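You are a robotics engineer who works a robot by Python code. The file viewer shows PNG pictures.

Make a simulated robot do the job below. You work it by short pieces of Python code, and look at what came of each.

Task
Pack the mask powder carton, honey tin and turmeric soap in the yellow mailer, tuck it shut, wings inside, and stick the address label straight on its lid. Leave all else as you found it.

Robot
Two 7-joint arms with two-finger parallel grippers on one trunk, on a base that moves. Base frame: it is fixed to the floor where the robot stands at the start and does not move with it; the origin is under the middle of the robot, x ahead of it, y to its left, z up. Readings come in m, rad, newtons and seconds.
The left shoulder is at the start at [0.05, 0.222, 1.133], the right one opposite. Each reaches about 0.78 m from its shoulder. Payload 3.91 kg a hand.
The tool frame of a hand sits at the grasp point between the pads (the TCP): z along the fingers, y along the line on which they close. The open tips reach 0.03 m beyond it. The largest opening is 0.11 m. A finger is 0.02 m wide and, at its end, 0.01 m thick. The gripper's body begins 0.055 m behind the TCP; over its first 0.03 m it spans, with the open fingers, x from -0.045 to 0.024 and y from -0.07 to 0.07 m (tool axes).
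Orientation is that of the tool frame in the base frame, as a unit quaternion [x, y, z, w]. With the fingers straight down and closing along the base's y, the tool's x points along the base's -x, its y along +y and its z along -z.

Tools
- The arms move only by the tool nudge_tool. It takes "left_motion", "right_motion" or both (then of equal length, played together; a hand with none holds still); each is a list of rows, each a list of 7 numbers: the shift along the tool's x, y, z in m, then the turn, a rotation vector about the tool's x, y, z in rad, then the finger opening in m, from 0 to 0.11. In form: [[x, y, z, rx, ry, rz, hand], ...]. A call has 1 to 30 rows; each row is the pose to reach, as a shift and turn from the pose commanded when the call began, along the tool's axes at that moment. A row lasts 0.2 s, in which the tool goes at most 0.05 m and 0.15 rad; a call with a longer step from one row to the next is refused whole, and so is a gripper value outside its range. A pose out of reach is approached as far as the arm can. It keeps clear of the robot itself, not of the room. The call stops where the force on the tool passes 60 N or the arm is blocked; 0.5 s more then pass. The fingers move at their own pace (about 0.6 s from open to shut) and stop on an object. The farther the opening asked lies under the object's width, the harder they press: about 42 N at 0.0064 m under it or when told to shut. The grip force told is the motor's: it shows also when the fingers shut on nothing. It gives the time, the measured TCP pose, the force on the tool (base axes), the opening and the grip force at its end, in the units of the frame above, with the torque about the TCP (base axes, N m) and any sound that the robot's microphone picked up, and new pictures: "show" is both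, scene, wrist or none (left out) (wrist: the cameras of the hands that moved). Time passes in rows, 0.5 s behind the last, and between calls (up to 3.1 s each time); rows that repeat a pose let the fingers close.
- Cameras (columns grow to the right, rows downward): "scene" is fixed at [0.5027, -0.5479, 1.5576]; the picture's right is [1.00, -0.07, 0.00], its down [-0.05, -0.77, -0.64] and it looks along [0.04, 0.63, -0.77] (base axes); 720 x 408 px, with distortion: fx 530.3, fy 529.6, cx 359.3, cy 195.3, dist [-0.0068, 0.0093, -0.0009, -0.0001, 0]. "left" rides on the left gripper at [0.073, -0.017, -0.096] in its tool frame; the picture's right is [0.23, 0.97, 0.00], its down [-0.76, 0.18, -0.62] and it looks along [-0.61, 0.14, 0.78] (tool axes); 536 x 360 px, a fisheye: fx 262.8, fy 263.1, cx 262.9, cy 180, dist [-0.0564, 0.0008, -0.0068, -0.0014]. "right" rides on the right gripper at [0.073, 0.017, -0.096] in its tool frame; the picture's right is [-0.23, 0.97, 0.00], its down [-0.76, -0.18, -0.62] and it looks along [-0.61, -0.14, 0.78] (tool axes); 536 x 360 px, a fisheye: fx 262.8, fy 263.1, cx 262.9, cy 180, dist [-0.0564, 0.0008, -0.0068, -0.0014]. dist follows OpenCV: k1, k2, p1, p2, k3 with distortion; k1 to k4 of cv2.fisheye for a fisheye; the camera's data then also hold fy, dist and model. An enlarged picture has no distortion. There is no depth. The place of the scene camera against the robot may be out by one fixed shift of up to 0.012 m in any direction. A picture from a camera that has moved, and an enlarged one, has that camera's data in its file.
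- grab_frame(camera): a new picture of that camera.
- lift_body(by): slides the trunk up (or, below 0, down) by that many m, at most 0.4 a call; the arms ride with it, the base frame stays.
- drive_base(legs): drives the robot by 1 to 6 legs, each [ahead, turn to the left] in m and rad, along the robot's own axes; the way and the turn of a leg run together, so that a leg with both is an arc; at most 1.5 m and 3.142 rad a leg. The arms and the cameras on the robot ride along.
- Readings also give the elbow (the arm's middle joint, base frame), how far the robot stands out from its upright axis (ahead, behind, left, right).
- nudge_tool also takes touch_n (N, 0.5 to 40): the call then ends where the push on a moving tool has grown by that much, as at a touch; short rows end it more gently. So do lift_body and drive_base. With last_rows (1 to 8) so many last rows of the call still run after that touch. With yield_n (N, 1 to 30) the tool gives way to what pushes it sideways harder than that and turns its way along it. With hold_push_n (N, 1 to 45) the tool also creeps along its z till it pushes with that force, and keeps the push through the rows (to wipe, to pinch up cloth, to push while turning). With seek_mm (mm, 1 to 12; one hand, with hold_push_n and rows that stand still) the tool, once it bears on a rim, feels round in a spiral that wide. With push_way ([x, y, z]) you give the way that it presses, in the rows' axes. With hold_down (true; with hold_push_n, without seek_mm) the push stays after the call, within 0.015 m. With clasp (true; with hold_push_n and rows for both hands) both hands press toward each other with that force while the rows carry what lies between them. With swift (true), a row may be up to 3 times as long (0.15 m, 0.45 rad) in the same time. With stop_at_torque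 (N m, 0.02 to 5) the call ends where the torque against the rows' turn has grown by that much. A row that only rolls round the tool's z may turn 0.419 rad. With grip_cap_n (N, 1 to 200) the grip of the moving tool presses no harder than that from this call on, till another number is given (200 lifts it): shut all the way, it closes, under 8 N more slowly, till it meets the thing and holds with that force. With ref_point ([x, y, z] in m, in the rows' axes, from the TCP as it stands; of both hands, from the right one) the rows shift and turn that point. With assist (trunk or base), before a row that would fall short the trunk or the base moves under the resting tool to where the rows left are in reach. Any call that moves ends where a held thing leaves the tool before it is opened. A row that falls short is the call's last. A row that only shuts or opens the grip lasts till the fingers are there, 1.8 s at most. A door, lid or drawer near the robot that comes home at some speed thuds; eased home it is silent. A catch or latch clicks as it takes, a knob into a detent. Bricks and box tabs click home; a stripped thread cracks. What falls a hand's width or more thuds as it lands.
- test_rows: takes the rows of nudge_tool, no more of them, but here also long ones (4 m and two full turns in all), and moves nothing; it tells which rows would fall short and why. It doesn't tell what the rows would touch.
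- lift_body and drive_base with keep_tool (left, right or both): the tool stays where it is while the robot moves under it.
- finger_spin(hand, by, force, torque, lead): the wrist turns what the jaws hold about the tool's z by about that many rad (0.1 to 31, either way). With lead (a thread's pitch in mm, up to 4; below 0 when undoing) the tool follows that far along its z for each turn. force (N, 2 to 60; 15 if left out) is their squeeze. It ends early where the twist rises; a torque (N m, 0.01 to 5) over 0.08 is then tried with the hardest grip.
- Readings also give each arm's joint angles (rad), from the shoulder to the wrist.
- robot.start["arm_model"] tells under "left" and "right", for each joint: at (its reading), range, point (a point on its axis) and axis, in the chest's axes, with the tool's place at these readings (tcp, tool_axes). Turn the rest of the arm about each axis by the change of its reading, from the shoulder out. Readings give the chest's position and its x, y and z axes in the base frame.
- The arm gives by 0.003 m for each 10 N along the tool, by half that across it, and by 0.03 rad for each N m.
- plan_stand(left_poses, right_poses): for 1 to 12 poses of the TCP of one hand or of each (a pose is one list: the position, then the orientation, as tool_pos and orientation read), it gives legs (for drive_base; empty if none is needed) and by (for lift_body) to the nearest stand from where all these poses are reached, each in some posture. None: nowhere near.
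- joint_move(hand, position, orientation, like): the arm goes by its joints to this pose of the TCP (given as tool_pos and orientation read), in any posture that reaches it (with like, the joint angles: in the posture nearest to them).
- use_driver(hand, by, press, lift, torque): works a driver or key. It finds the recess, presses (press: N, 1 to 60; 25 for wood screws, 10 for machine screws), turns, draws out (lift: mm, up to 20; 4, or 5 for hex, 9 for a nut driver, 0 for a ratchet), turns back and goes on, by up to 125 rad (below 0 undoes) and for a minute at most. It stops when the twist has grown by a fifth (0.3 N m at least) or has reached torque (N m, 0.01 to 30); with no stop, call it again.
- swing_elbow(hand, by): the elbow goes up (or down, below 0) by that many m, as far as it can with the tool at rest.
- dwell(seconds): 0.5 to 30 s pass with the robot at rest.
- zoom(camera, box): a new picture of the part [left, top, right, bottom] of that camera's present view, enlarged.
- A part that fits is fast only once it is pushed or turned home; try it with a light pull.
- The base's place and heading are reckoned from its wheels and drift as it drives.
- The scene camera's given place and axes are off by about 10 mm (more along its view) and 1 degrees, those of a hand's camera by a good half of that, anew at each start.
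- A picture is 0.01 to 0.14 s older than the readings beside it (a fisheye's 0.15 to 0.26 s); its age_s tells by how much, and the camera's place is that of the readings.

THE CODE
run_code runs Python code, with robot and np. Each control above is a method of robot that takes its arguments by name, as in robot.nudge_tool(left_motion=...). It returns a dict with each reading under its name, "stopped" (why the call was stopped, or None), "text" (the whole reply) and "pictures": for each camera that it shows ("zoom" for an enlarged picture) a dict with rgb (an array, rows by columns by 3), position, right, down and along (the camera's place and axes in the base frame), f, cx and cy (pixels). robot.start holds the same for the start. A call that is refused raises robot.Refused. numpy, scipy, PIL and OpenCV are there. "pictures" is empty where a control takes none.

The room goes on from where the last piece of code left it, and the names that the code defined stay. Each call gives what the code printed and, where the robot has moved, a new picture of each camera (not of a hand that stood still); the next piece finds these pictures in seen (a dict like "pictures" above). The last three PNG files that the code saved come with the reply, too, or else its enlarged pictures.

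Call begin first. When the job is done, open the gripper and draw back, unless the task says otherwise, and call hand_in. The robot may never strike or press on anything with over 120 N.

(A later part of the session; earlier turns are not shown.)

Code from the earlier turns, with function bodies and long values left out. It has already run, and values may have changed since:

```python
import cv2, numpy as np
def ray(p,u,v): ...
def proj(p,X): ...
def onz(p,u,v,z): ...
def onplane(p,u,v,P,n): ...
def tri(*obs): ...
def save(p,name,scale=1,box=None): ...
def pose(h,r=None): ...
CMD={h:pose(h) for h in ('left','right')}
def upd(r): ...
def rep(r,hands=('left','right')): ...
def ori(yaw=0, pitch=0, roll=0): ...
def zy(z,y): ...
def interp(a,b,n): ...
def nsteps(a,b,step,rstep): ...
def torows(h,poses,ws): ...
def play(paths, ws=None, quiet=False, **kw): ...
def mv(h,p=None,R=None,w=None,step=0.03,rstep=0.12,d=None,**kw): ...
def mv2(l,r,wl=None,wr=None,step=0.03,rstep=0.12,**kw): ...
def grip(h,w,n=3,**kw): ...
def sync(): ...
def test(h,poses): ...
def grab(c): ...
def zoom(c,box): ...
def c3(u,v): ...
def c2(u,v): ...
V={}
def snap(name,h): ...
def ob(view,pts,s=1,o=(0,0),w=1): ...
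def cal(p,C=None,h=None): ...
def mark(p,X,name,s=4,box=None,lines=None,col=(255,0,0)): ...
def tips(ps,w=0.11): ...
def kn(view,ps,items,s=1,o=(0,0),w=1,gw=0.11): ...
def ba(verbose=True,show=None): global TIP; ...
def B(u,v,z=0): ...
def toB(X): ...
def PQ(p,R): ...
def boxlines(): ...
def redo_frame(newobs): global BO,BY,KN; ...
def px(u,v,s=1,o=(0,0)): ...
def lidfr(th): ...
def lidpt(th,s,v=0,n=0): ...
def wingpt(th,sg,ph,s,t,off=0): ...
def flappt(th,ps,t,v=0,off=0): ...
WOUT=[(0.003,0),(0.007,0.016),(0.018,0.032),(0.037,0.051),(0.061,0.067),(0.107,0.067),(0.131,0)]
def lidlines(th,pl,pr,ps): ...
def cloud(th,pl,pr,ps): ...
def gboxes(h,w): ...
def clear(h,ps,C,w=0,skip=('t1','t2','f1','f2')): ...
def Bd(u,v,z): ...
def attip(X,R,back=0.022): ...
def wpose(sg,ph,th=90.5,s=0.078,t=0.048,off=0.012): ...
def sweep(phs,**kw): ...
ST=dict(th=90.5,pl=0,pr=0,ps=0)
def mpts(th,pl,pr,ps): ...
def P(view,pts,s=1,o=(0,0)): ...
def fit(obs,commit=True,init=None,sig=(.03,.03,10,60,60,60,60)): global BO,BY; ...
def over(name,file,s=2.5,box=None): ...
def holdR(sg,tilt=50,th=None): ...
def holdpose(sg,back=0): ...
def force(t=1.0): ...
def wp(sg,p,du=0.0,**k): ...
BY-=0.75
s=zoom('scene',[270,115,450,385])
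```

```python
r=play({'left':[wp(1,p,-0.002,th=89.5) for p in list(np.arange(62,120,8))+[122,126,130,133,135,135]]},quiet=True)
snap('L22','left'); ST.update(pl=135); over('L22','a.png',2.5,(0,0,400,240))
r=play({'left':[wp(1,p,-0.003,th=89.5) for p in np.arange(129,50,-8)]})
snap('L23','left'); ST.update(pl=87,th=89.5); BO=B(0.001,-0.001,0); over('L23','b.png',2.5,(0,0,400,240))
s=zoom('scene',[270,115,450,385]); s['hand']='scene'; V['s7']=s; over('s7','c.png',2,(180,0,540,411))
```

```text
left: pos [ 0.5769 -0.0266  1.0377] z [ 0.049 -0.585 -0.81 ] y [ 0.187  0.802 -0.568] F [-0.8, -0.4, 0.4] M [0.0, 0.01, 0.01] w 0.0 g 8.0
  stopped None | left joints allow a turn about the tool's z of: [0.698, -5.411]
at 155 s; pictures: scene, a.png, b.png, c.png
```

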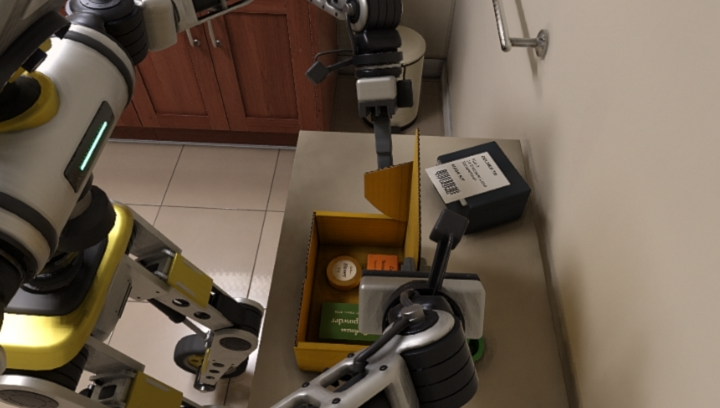

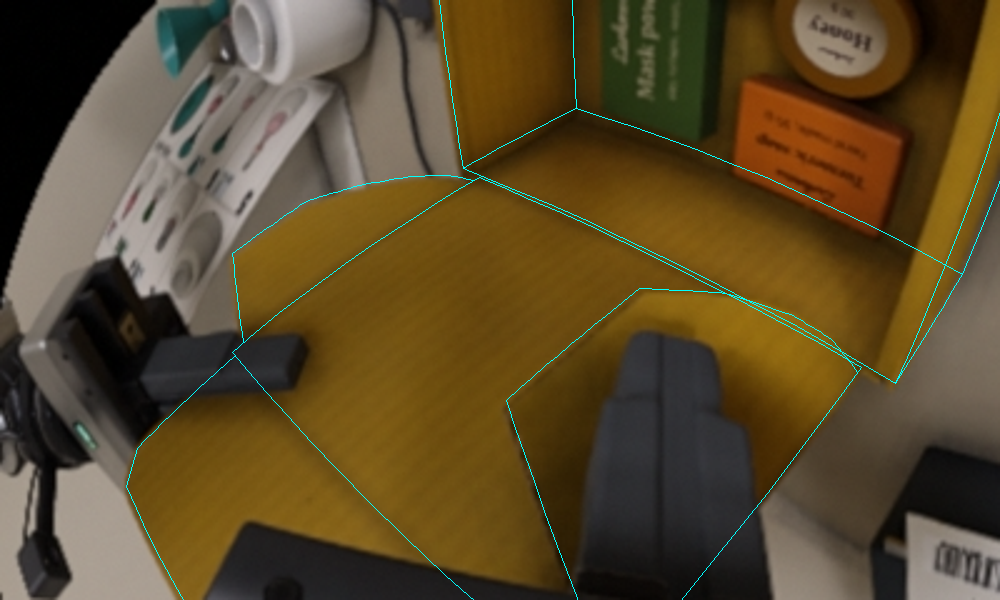

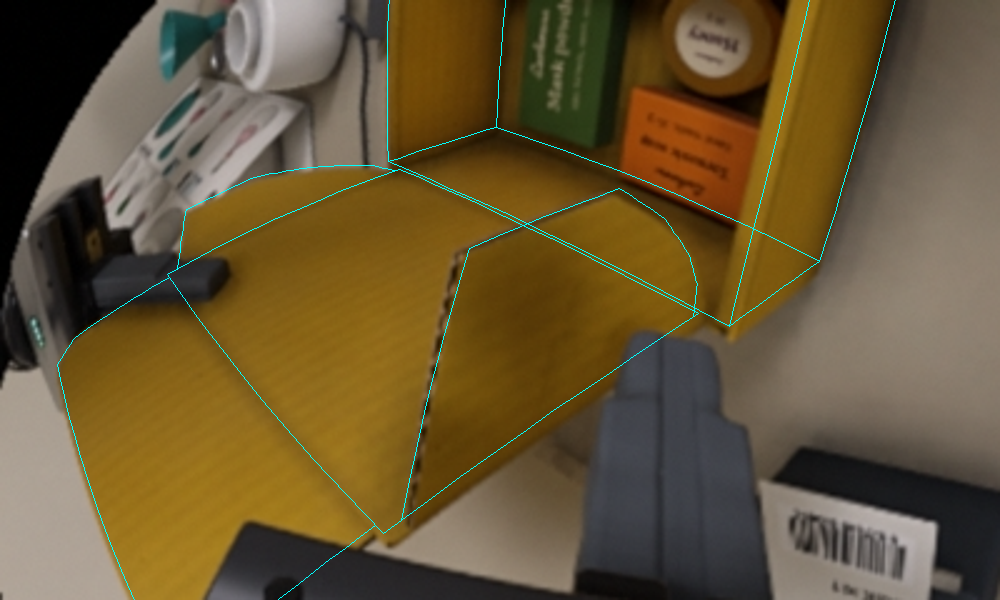

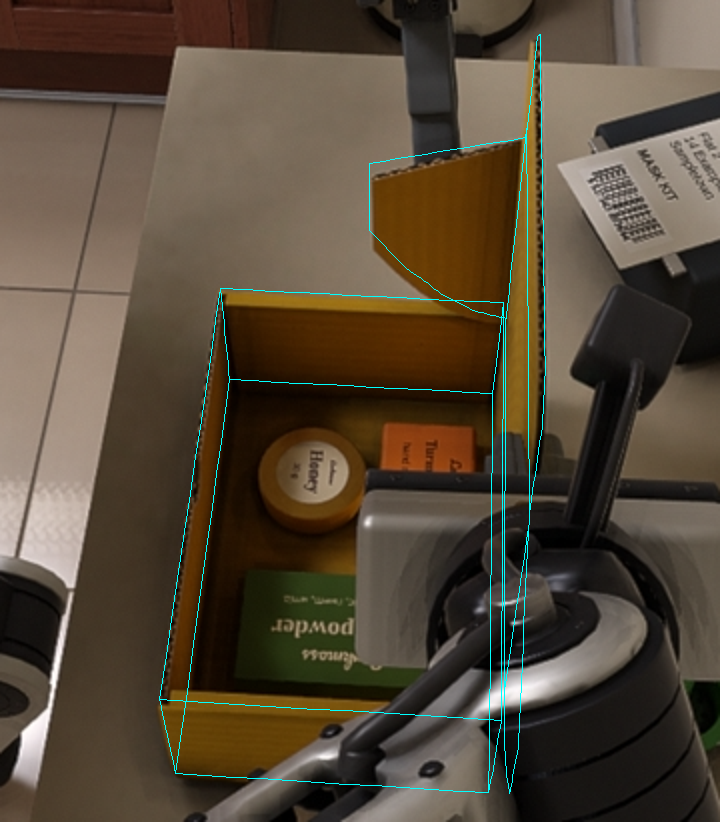

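```python
ST.update(pl=91.5,pr=0)
def holdpose(sg,back=0,tilt=45,s=0.121):
    R=holdR(sg,tilt); return (B(*lidpt(ST['th'],s,sg*0.058))-R.apply([0,0,0.029+back]),R)
hp=holdpose(1); print(clear('left',hp,cloud(ST['th'],91.5,0,0)))
test('left',[(B(0.11,0.21,0.28),CMD['left'][1]),holdpose(1,0.11),hp])
r=grip('right',0.03,n=3,quiet=True)
r=mv('right',CMD['right'][0]-CMD['right'][1].apply([0,0,0.11]),step=0.02,quiet=True)
r=mv('left',B(0.11,0.21,0.28),quiet=True)
r=mv2(holdpose(1,0.11),(B(0.19,-0.21,0.26),wpose(-1,0)[1]),0.03,0.0,quiet=True)
r=mv2(holdpose(1,0.07),(B(0.18,-0.17,0.20),wpose(-1,0)[1]),0.03,0.0)
snap('L24','left'); over('L24','a.png',2.5,(60,0,460,260)); snap('R11','right'); over('R11','b.png',2.5,(130,0,530,260))
```

```text
('body', 0.009)
every row is in reach
  left: pos [ 0.6135 -0.0505  1.1324] z [-0.082 -0.702 -0.708] y [-0.992  0.125 -0.009] F [-0.4, 0.3, 0.7] M [-0.02, 0.01, 0.01] w 0.03 g 0.0
  right: pos [ 0.618  -0.3492  1.0618] z [ 0.07   0.574 -0.816] y [0.095 0.81  0.579] F [0.1, 0.0, 0.6] M [0.0, -0.02, -0.05] w 0.0 g 10.0
  stopped None | left joints allow a turn about the tool's z of: [2.269, -4.363] / right joints allow a turn about the tool's z of: [5.934, -0.349]
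at 164 s; pictures: scene, right, left, a.png, b.png
```

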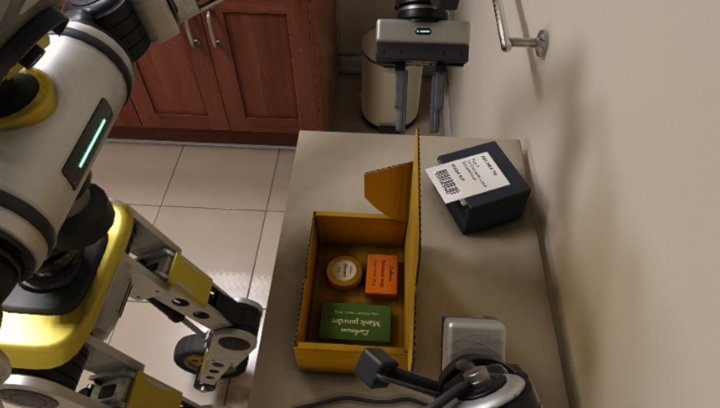

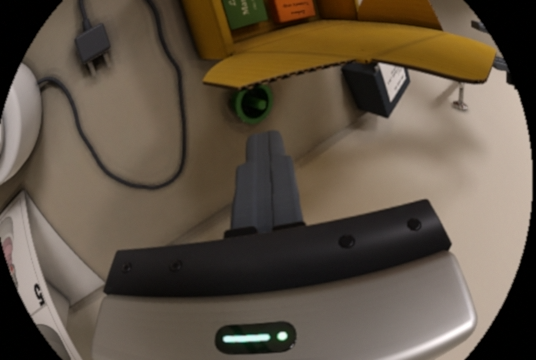

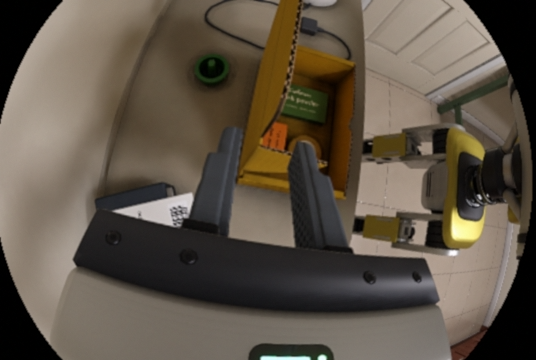

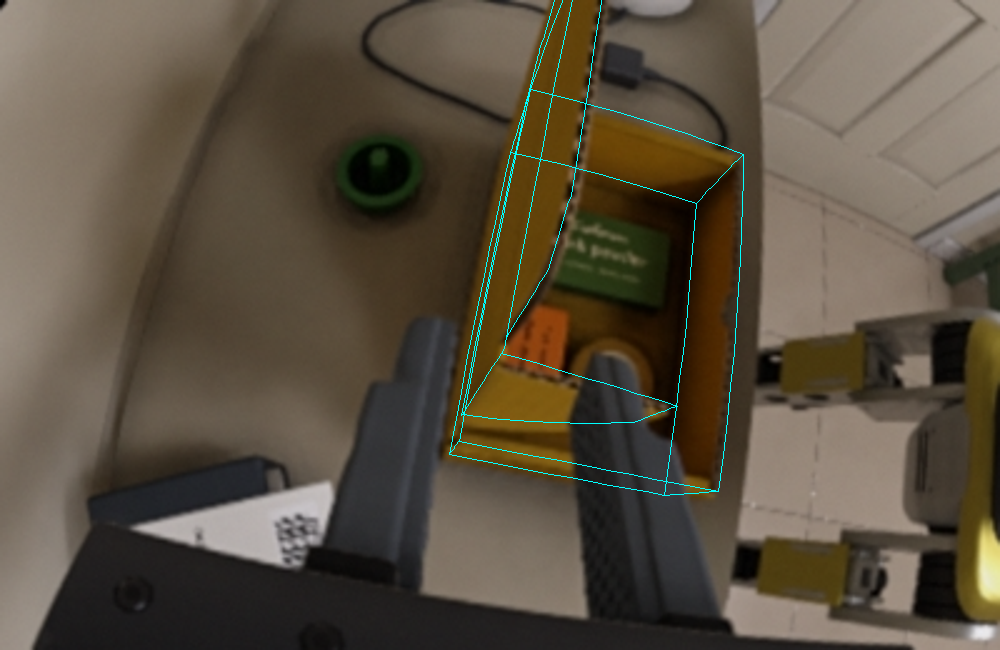

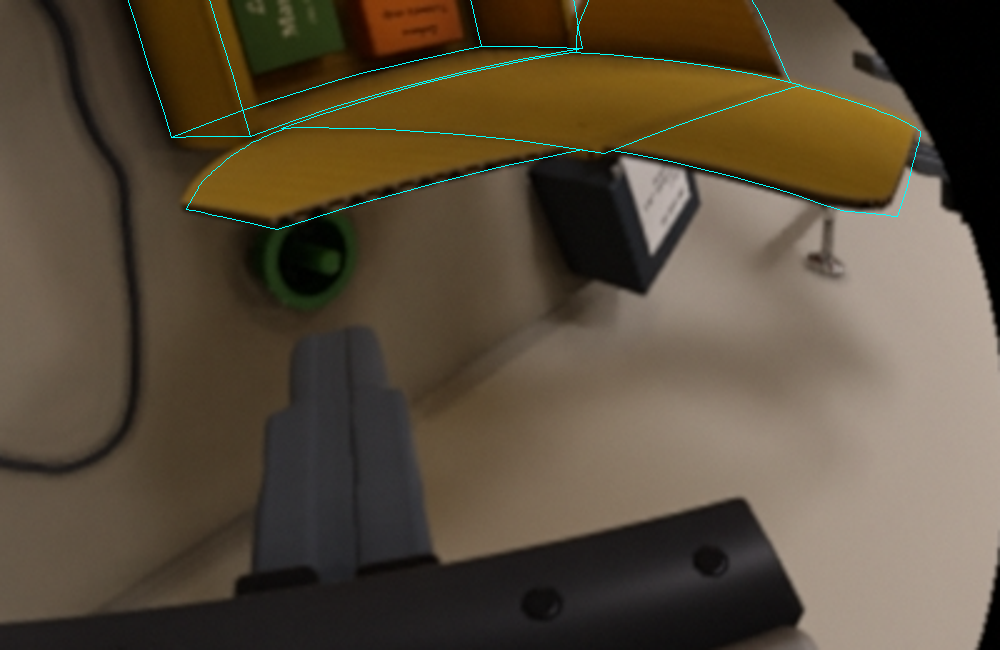

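```python
hp=holdpose(1,0.002); hp=(hp[0]+Bd(0,0.002,0),hp[1])
r=mv('left',*hp,step=0.006,touch_n=2,quiet=True)
if not r['bad']:
    r=grip('left',0.0,n=5,grip_cap_n=30)
    r=play({'right':interp(CMD['right'],wp(-1,-10,th=89.5),3)+[wp(-1,p,-0.003*min(1,max(p,0)/50),th=89.5) for p in np.arange(-5,106,5)]})
    snap('R12','right'); ST.update(pr=105); over('R12','b.png',2.5,(130,0,530,260))
```

```text
left: pos [ 0.6076 -0.0939  1.0847] z [-0.079 -0.702 -0.708] y [-0.992  0.122 -0.011] F [0.2, 0.5, 0.1] M [-0.01, -0.07, 0.01] w 0.0028 g 25.8
  stopped None | left joints allow a turn about the tool's z of: [2.269, -4.538]
  right: pos [ 0.53   -0.2761  1.0357] z [ 0.296  0.538 -0.789] y [-0.059  0.835  0.547] F [0.5, -3.8, 0.6] M [0.05, -0.04, -0.04] w 0.0 g 9.6
  stopped None | right joints allow a turn about the tool's z of: [5.585, -0.698]
at 174 s; pictures: scene, right, left, b.png
```

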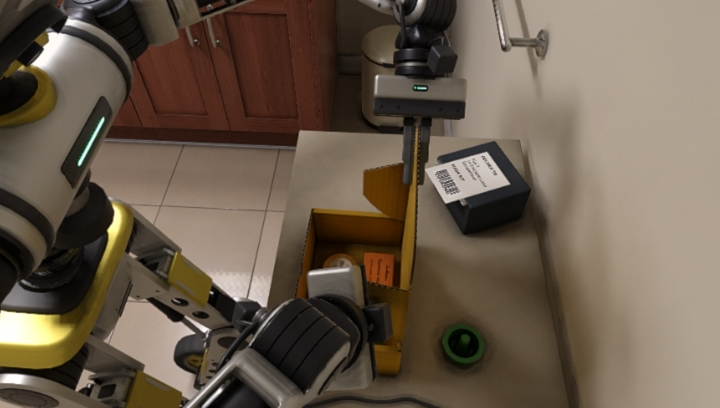

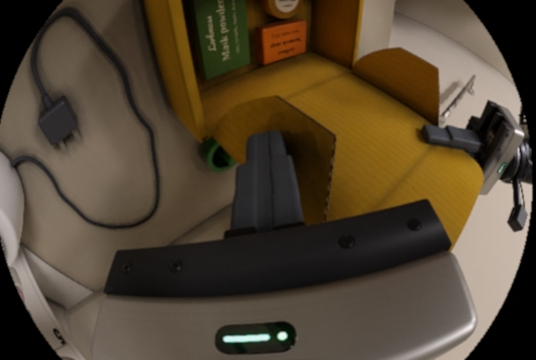

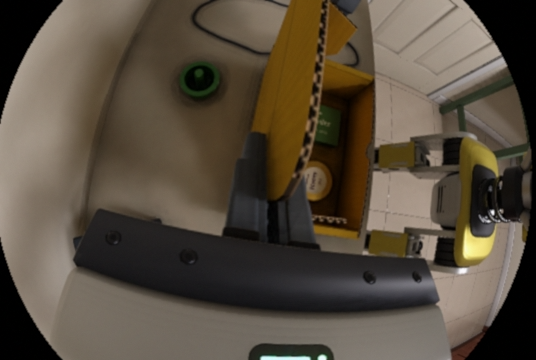

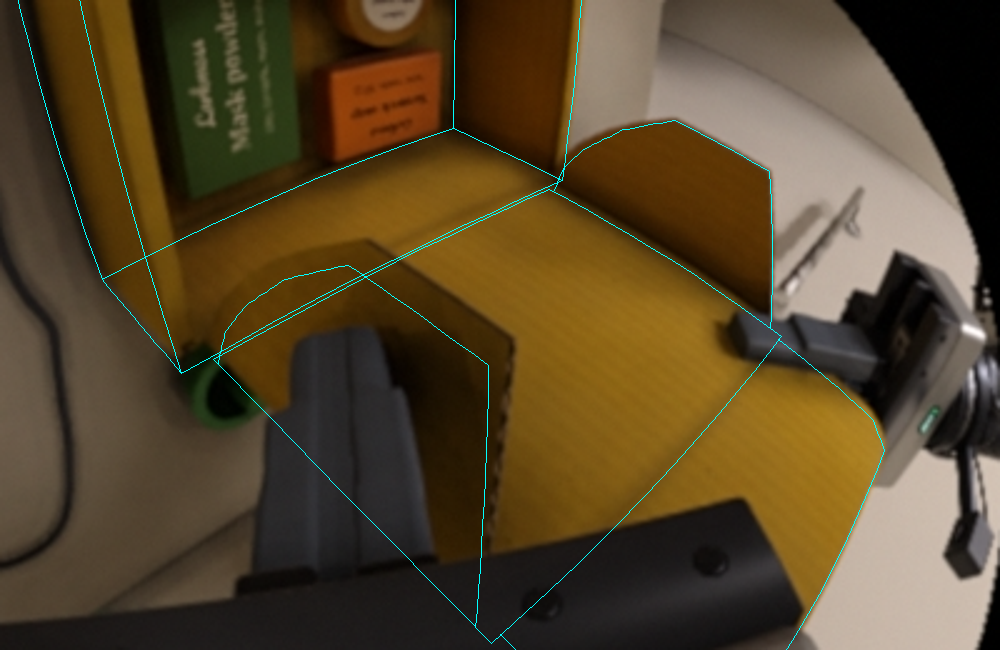

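```python
r=play({'right':[wp(-1,p,-0.002,th=89.5) for p in [109,113,117,121,125,128,131,131]]},quiet=True)
snap('R13','right'); ST.update(pr=131); over('R13','a.png',2.5,(130,0,530,260))
r=play({'right':[wp(-1,p,-0.003,th=89.5) for p in np.arange(125,45,-8)]})
snap('R14','right'); ST.update(pr=88); over('R14','b.png',2.5,(130,0,530,260))
```

```text
right: pos [ 0.5463 -0.317   1.0377] z [ 0.184  0.56  -0.808] y [0.013 0.82  0.572] F [-0.2, -0.3, 0.0] M [0.02, -0.02, -0.01] w 0.0 g 9.7
  stopped None | right joints allow a turn about the tool's z of: [5.76, -0.524]
at 178 s; pictures: scene, right, a.png, b.png
```

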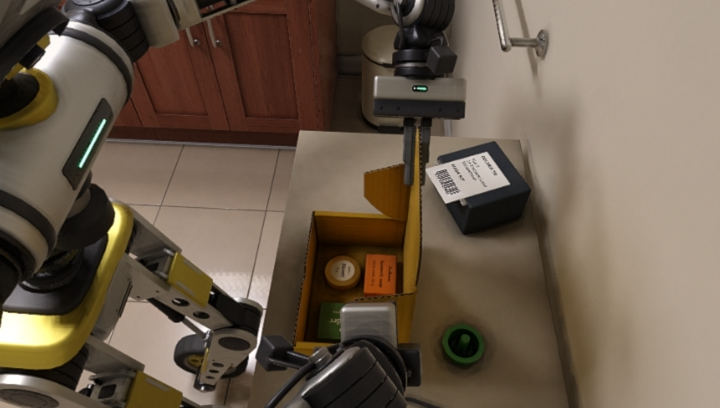

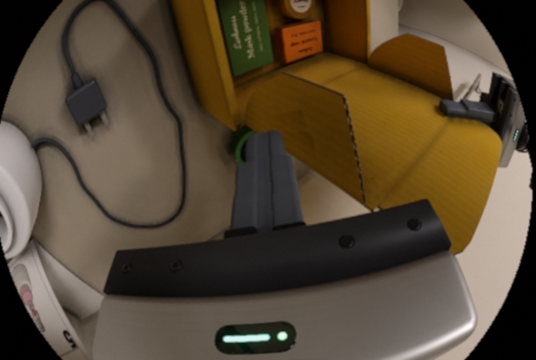

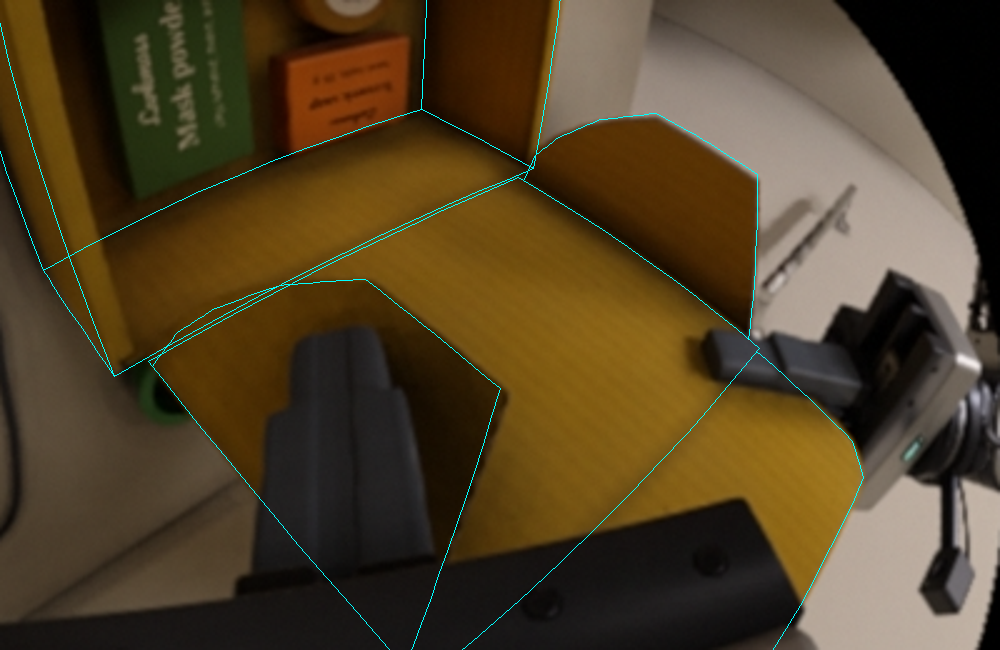

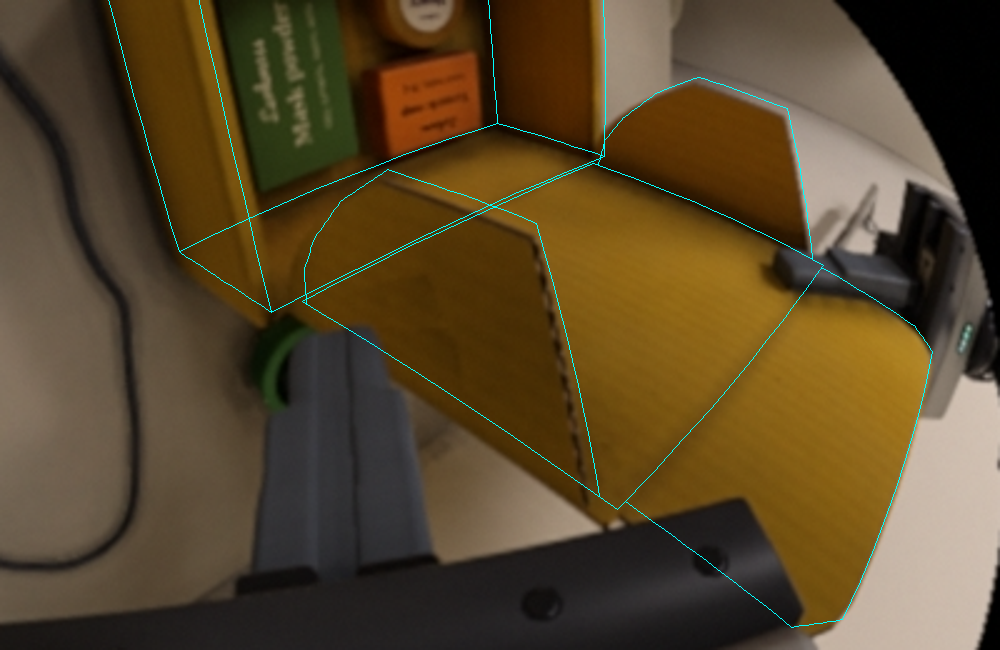

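```python
ST.update(pr=89.5)
Rw=ori(BY,15)
wallp=(B(0.034,-0.104,0.055)-Rw.apply([0,0,0.029]),Rw)
print(clear('right',wallp,cloud(89.5,91,90,0)),clear('right',wallp,cloud(89.5,91,90,95)))
r=mv('right',B(0.05,-0.19,0.19),ori(BY,15,15),quiet=True)
r=mv('right',wallp[0]-Rw.apply([0,0,0.07]),Rw,w=0.03)
snap('R15','right'); over('R15','a.png',2.5,(130,0,530,260))
def fpose(ps,th=None,tilt=70,t=0.040,v=0.062,back=0):
    th=ST['th'] if th is None else th
    a,m=lidfr(th); p=np.radians(ps); d=a*np.cos(p)+m*np.sin(p); e=np.array([0,1.,0]); k=np.radians(tilt)
    z=-e*np.sin(k)-d*np.cos(k); x=d*np.sin(k)-e*np.cos(k); R=zy(Bd(*z),Bd(*np.cross(z,x)))
    return B(*flappt(th,ps,t,v))-R.apply([0,0,0.029+back]),R
def wingcloud(th,sg,ph):
    c=[wingpt(th,sg,ph,s,t) for s,t in WOUT]; return np.vstack([np.linspace(B(*a),B(*b),40) for a,b in zip(c[:-1],c[1:])])
for tilt,t,v in ((70,0.04,0.062),(80,0.045,0.066),(60,0.035,0.062),(90,0.047,0.069)):
    print(tilt,[clear('left',fpose(p,None,tilt,t,v),wingcloud(89.5,1,91),0.003,()) for p in (85,90,95,100)])
test('left',[fpose(p) for p in (0,30,60,80,95)])
```

```text
('block', 0.019) ('block', 0.019)
  right: pos [ 0.4553 -0.263   1.0129] z [ 0.263 -0.026 -0.965] y [0.12  0.993 0.006] F [0.2, -0.2, -0.6] M [0.03, 0.03, 0.01] w 0.0301 g 0.1
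  stopped None | right joints allow a turn about the tool's z of: [4.538, -1.396]
70 [('f1', 0.007), ('f1', 0.003), ('f1', -0.0), ('f1', -0.004)]
80 [('f1', 0.006), ('f1', 0.003), ('f1', -0.001), ('f1', -0.003)]
60 [('f1', 0.007), ('f1', 0.003), ('f1', -0.0), ('f1', -0.004)]
90 [('f1', 0.005), ('f1', 0.002), ('f1', 0.0), ('f1', 0.0)]
every row is in reach
at 181 s; pictures: scene, right, a.png
```

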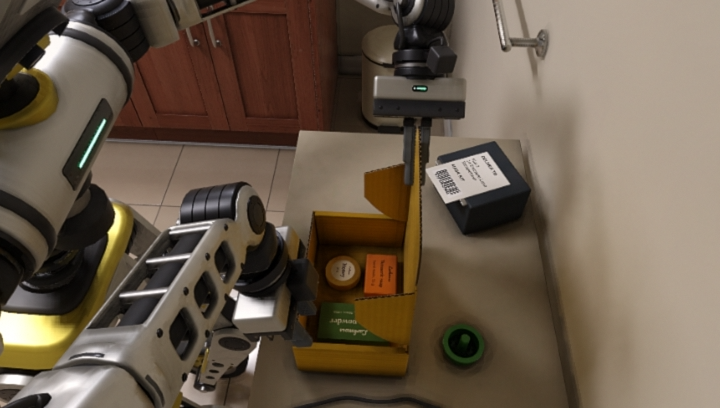

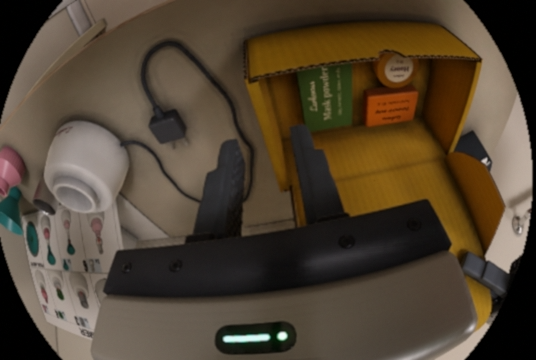

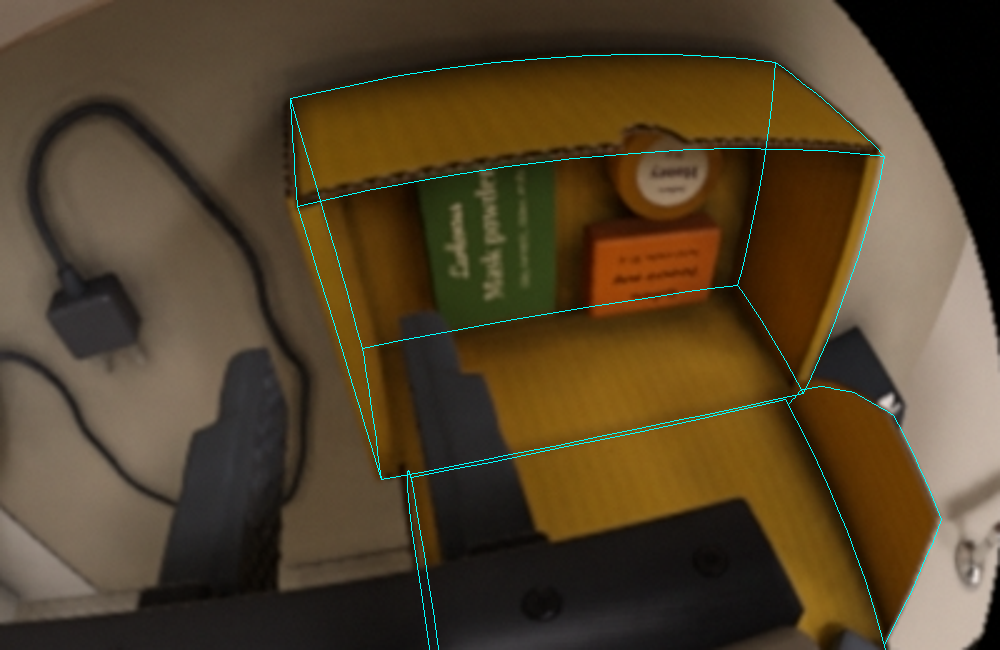

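```python
wallp=(wallp[0]+Bd(0,-0.0012,0),Rw)
r=mv('right',*wallp,step=0.006,touch_n=2,quiet=True)
if not r['bad']:
    r=grip('left',0.02,n=2,quiet=True)
    r=grip('right',0.0,n=5,grip_cap_n=20)
    r=mv('left',CMD['left'][0]-CMD['left'][1].apply([0,0,0.035]),step=0.015,quiet=True)
    r=mv('left',*fpose(0,back=0.004),step=0.012,rstep=0.08)
    snap('L25','left'); over('L25','a.png',2.5,(60,0,460,260))
    s=zoom('scene',[330,60,480,260]); s['hand']='scene'; V['s8']=s; over('s8','c.png',2,(180,0,540,411))
```

```text
right: pos [ 0.4725 -0.2659  0.9453] z [ 0.262 -0.028 -0.965] y [0.12  0.993 0.004] F [-0.1, 0.4, -0.5] M [-0.03, -0.02, -0.07] w 0.0091 g 19.1
  stopped None | right joints allow a turn about the tool's z of: [4.538, -1.571]
  left: pos [ 0.6087 -0.0848  1.1303] z [-0.113 -0.931 -0.347] y [-0.992  0.124 -0.009] F [-0.3, -0.2, 0.7] M [-0.01, -0.04, -0.01] w 0.0195 g 0.0
  stopped None | left joints allow a turn about the tool's z of: [2.269, -4.887]
at 190 s; pictures: scene, right, left, a.png, c.png
```

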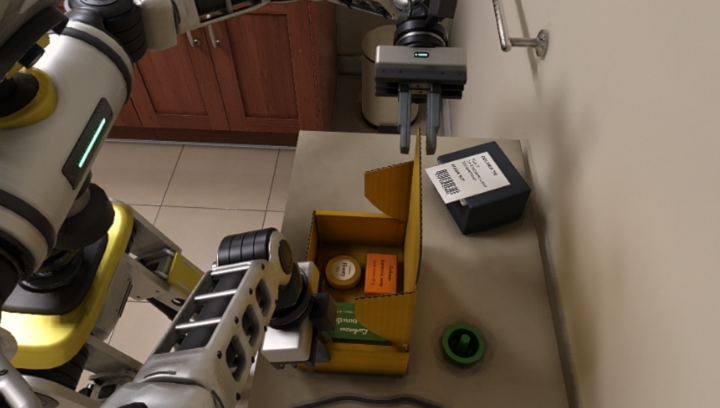

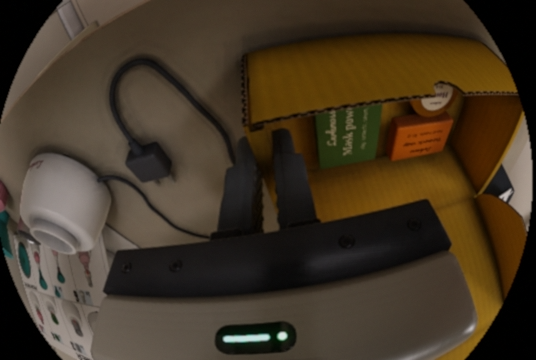

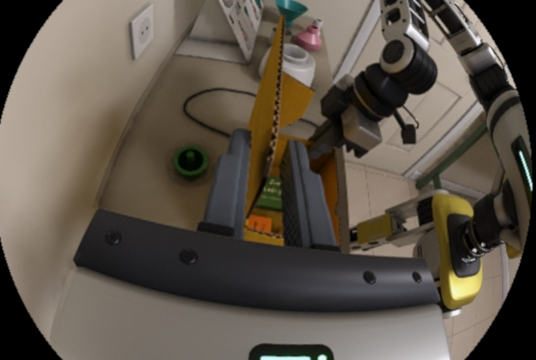

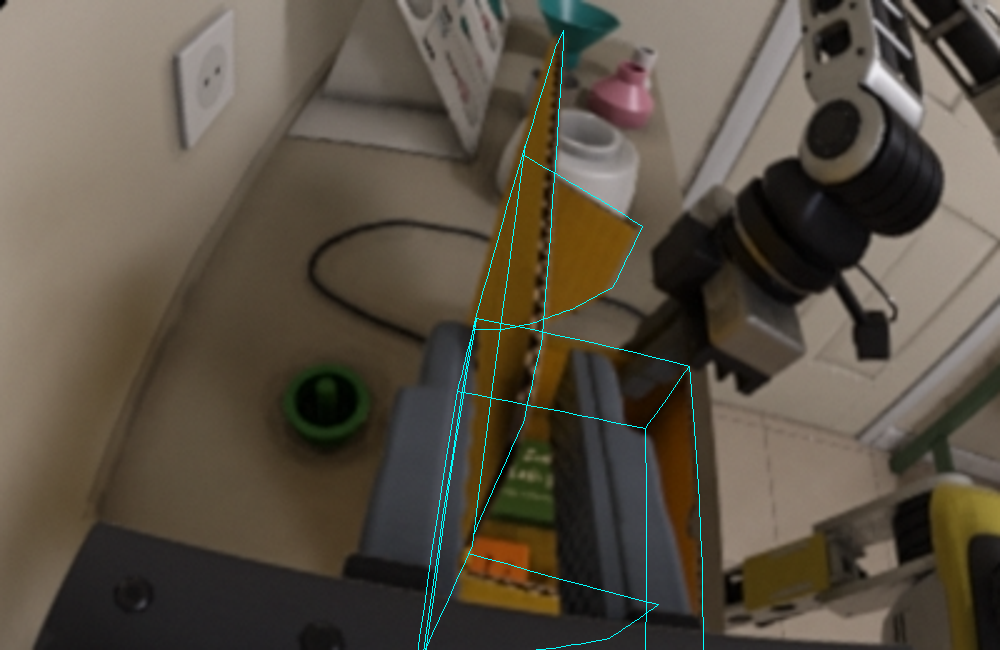

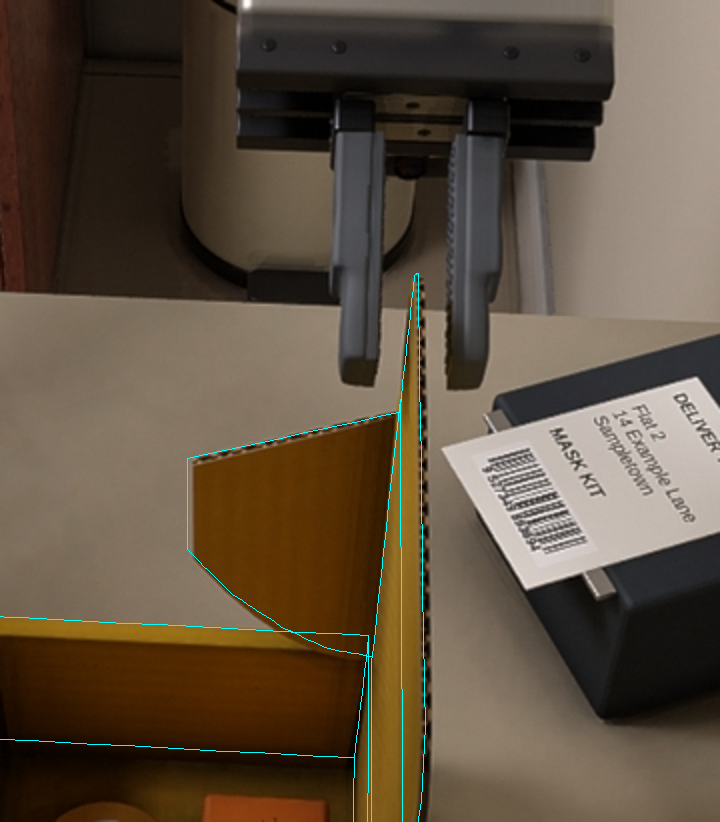

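```python
r=mv('left',*fpose(0,back=0.001),quiet=True)
r=grip('left',0.0,n=5,grip_cap_n=35)
force()
r=play({'left':[fpose(p,back=0.001) for p in np.arange(3,46,3)]})
force()
s=zoom('scene',[300,80,480,320]); s['hand']='scene'; V['s9']=s; ST.update(ps=45); over('s9','c.png',2,(180,0,540,411))
```

```text
left: pos [ 0.6085 -0.0869  1.1293] z [-0.114 -0.933 -0.34 ] y [-0.992  0.125 -0.01 ] F [0.9, 0.1, -0.3] M [-0.08, -0.02, 0.01] w 0.0018 g 42.3
  stopped None | left joints allow a turn about the tool's z of: [2.269, -4.887]
    left F [-0.48  0.65 -0.4 ] M [-0.046 -0.036  0.03 ]
    right F [-0.92  0.09  0.3 ] M [ 0.032 -0.016 -0.03 ]
  left: pos [ 0.5733 -0.0835  1.1142] z [ 0.116 -0.963 -0.244] y [-0.704  0.094 -0.704] F [-1.3, -0.3, 0.2] M [-0.08, 0.34, -0.1] w 0.0023 g 42.4
  stopped None | left joints allow a turn about the tool's z of: [1.571, -5.934]
    left F [-1.14 -0.54 -0.3 ] M [-0.091  0.331 -0.1  ]
    right F [1.6 0.9 1.4] M [ 0.054 -0.114 -0.09 ]
at 197 s; pictures: scene, left, c.png
```

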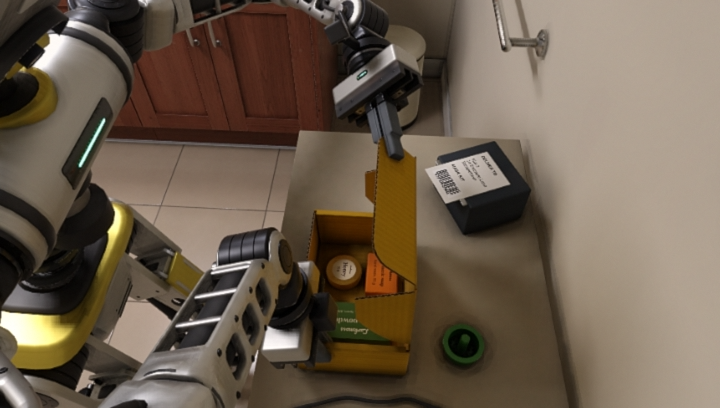

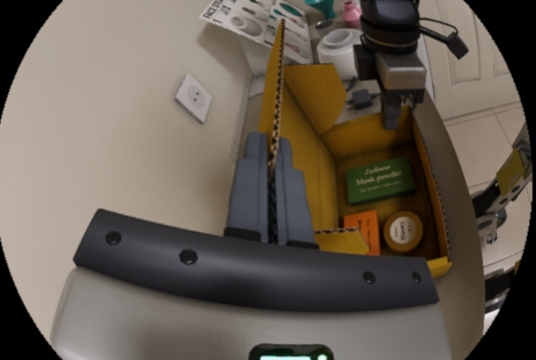

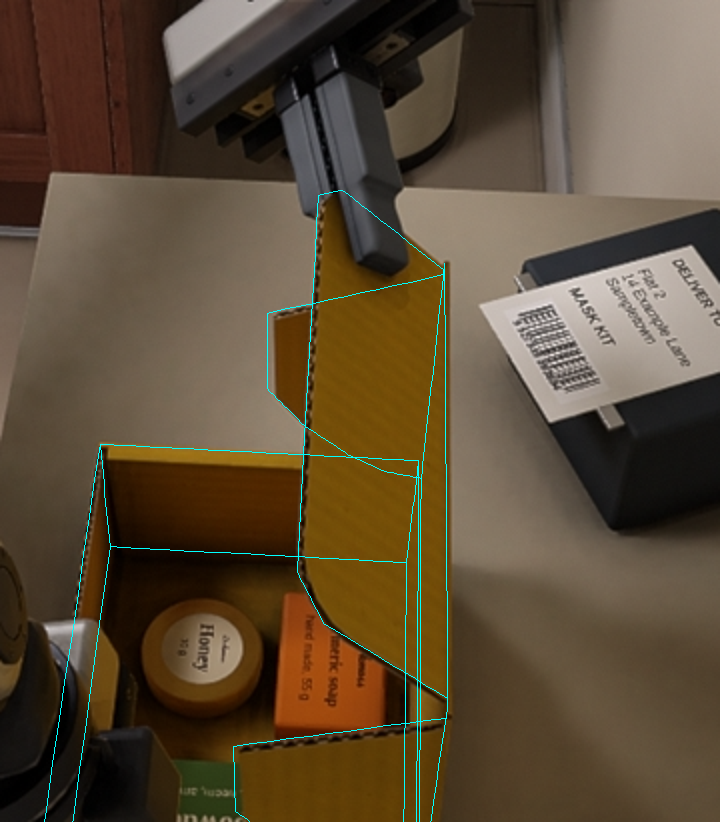

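```python
r=play({'left':[fpose(p,back=0.001) for p in np.arange(48,91,3)]+[fpose(92,back=0.001)]})
force()
s=zoom('scene',[300,80,480,320]); s['hand']='scene'; V['s10']=s; ST.update(ps=92); over('s10','a.png',2,(180,0,540,411))
r=play({'left':[fpose(p,back=0.001) for p in np.arange(88,59,-4)]})
r=grip('left',0.016,n=3,quiet=True)
r=mv('left',*fpose(60,back=0.07),step=0.02,quiet=True)
s=zoom('scene',[300,80,480,320]); s['hand']='scene'; V['s11']=s; ST.update(ps=60); over('s11','b.png',2,(180,0,540,411))
snap('L26','left'); over('L26','c.png',2.5,(120,0,520,260))
```

```text
left: pos [ 0.5584 -0.08    1.0762] z [ 0.218 -0.976  0.008] y [ 0.033 -0.001 -0.999] F [-1.0, -2.7, 0.6] M [-0.03, 0.33, -0.01] w 0.0023 g 42.3
  stopped None | left joints allow a turn about the tool's z of: [0.524, -6.283]
    left F [-1.11 -1.65  0.  ] M [-0.059  0.315 -0.05 ]
    right F [1.61 1.61 0.7 ] M [ 0.043 -0.186 -0.07 ]
  left: pos [ 0.5656 -0.0816  1.1029] z [ 0.182 -0.969 -0.169] y [-0.494  0.059 -0.868] F [-0.2, -0.6, 0.9] M [0.02, 0.06, 0.02] w 0.0018 g 42.2
  stopped None | left joints allow a turn about the tool's z of: [1.396, -6.283]
at 206 s; pictures: scene, left, a.png, b.png, c.png
```

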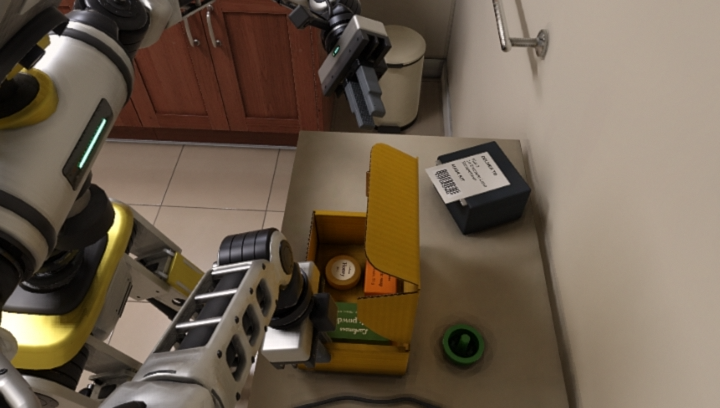

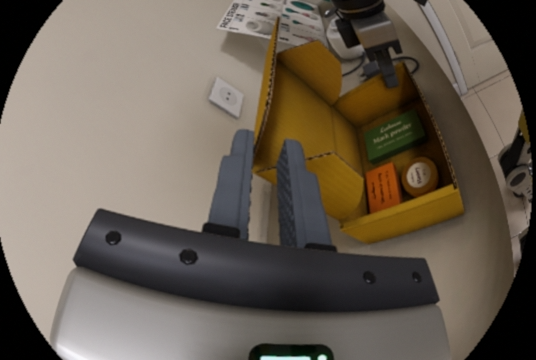

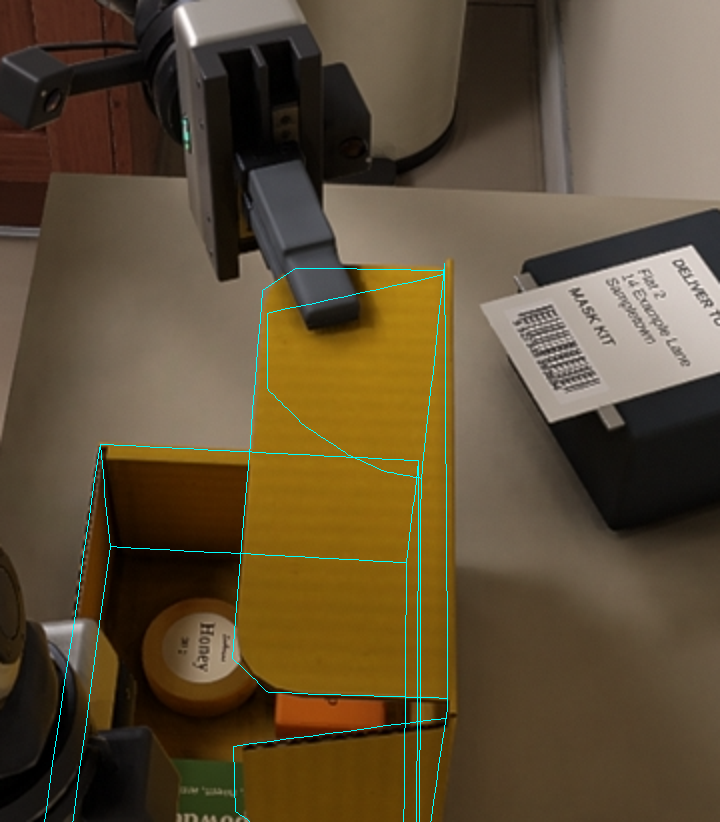

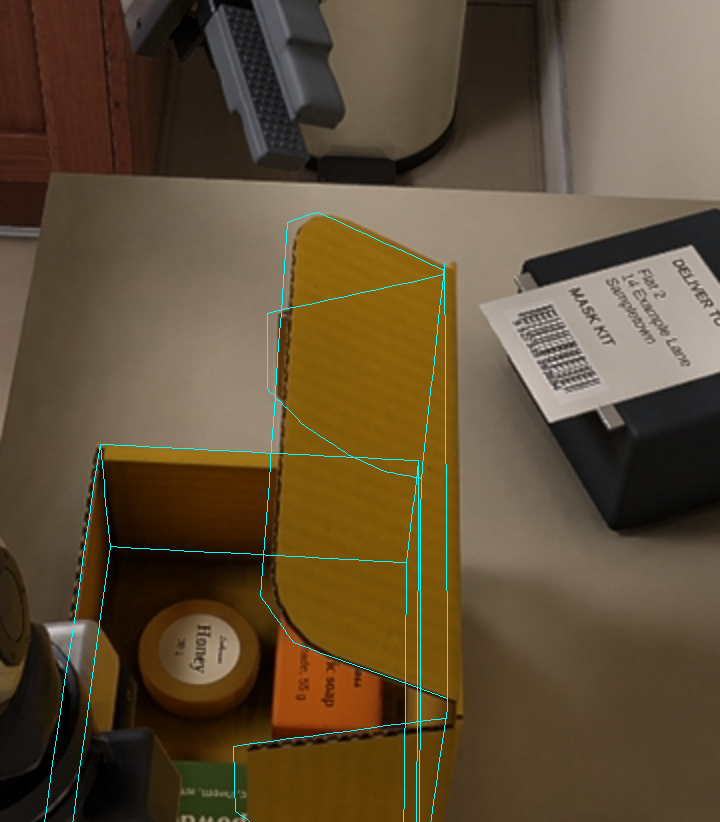

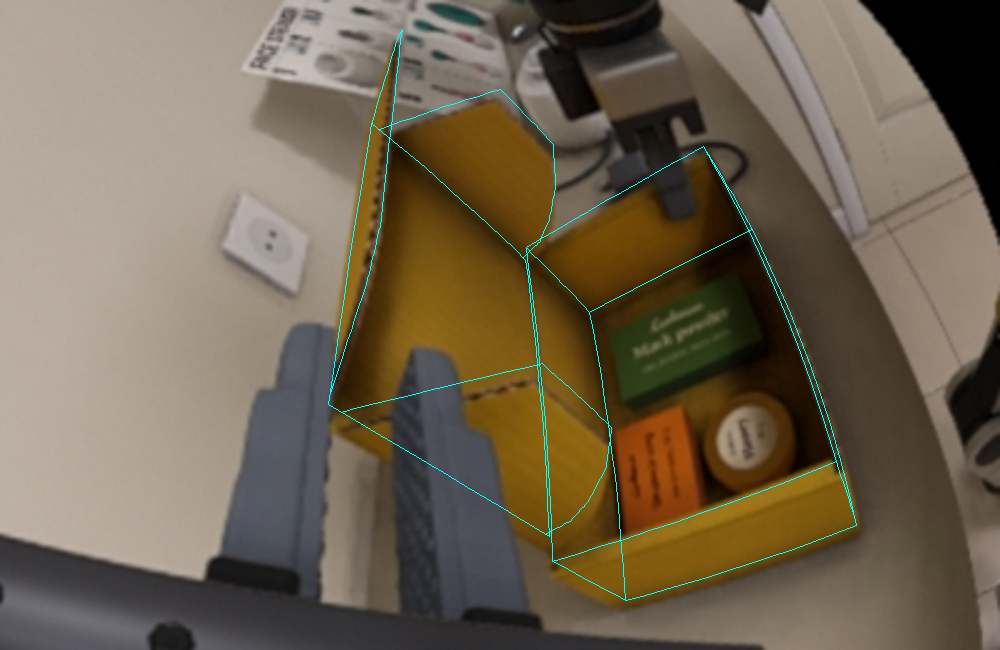

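```python
ST.update(th=91,ps=60)
def ppose(ps,th=91,t=0.056,v=0.05,off=0.0015):
    R=ori(BY,np.clip((ps-60)*0.5,0,60))
    return B(*flappt(th,ps,t,v,off))-R.apply([0.008,0,0.028]),R
for p in (60,90,120,145): print(p,toB(ppose(p)[0]),clear('left',ppose(p),cloud(91,91,90,p)))
p0=ppose(60,off=0.02)
test('left',[(B(0.07,0.15,0.32),CMD['left'][1]),(p0[0]+[0,0,0.02],p0[1])]+[ppose(p) for p in (60,90,120,145)])
```

```text
60 [0.1052 0.05   0.2751] ('body', 0.078)
90 [0.0889 0.05   0.2486] ('body', 0.081)
120 [0.0876 0.05   0.2194] ('body', 0.077)
145 [0.0972 0.05   0.1986] ('body', 0.049)
every row is in reach
at 206 s; pictures: scene
```

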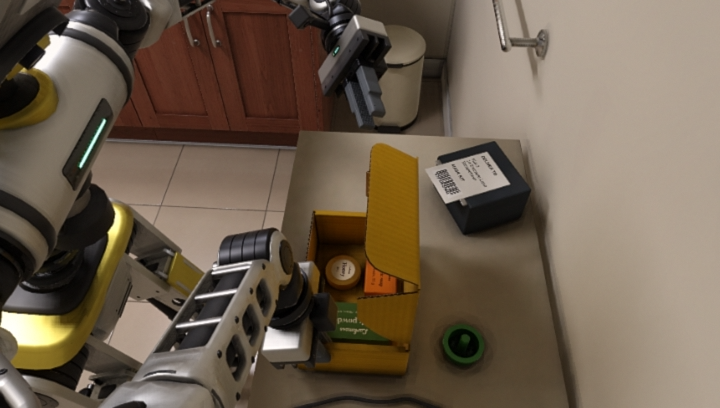

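```python
r=mv('left',B(0.075,0.165,0.32),w=0.0,quiet=True,grip_cap_n=200)
r=mv('left',p0[0]+[0,0,0.02],p0[1],quiet=True)
r=mv('left',*ppose(60,off=0.004),step=0.01,quiet=True)
r=play({'left':[ppose(p) for p in np.arange(60,106,3)]})
force()
s=zoom('scene',[300,80,480,320]); s['hand']='scene'; V['s12']=s; ST.update(ps=105); over('s12','b.png',2,(180,0,540,411))
snap('L27','left'); over('L27','c.png',2.5,(40,0,500,260))
```

```text
left: pos [ 0.5483 -0.12    1.0968] z [ 0.384 -0.05  -0.922] y [ 0.128  0.992 -0.001] F [-1.2, 0.2, 2.7] M [0.01, 0.03, 0.01] w 0.0 g 32.9
  stopped None | left joints allow a turn about the tool's z of: [1.222, -4.538]
    left F [-1.87 -0.33  2.5 ] M [-0.069 -0.009 -0.01 ]
    right F [0.41 0.76 1.2 ] M [-0.004  0.11  -0.02 ]
at 216 s; pictures: scene, left, b.png, c.png
```

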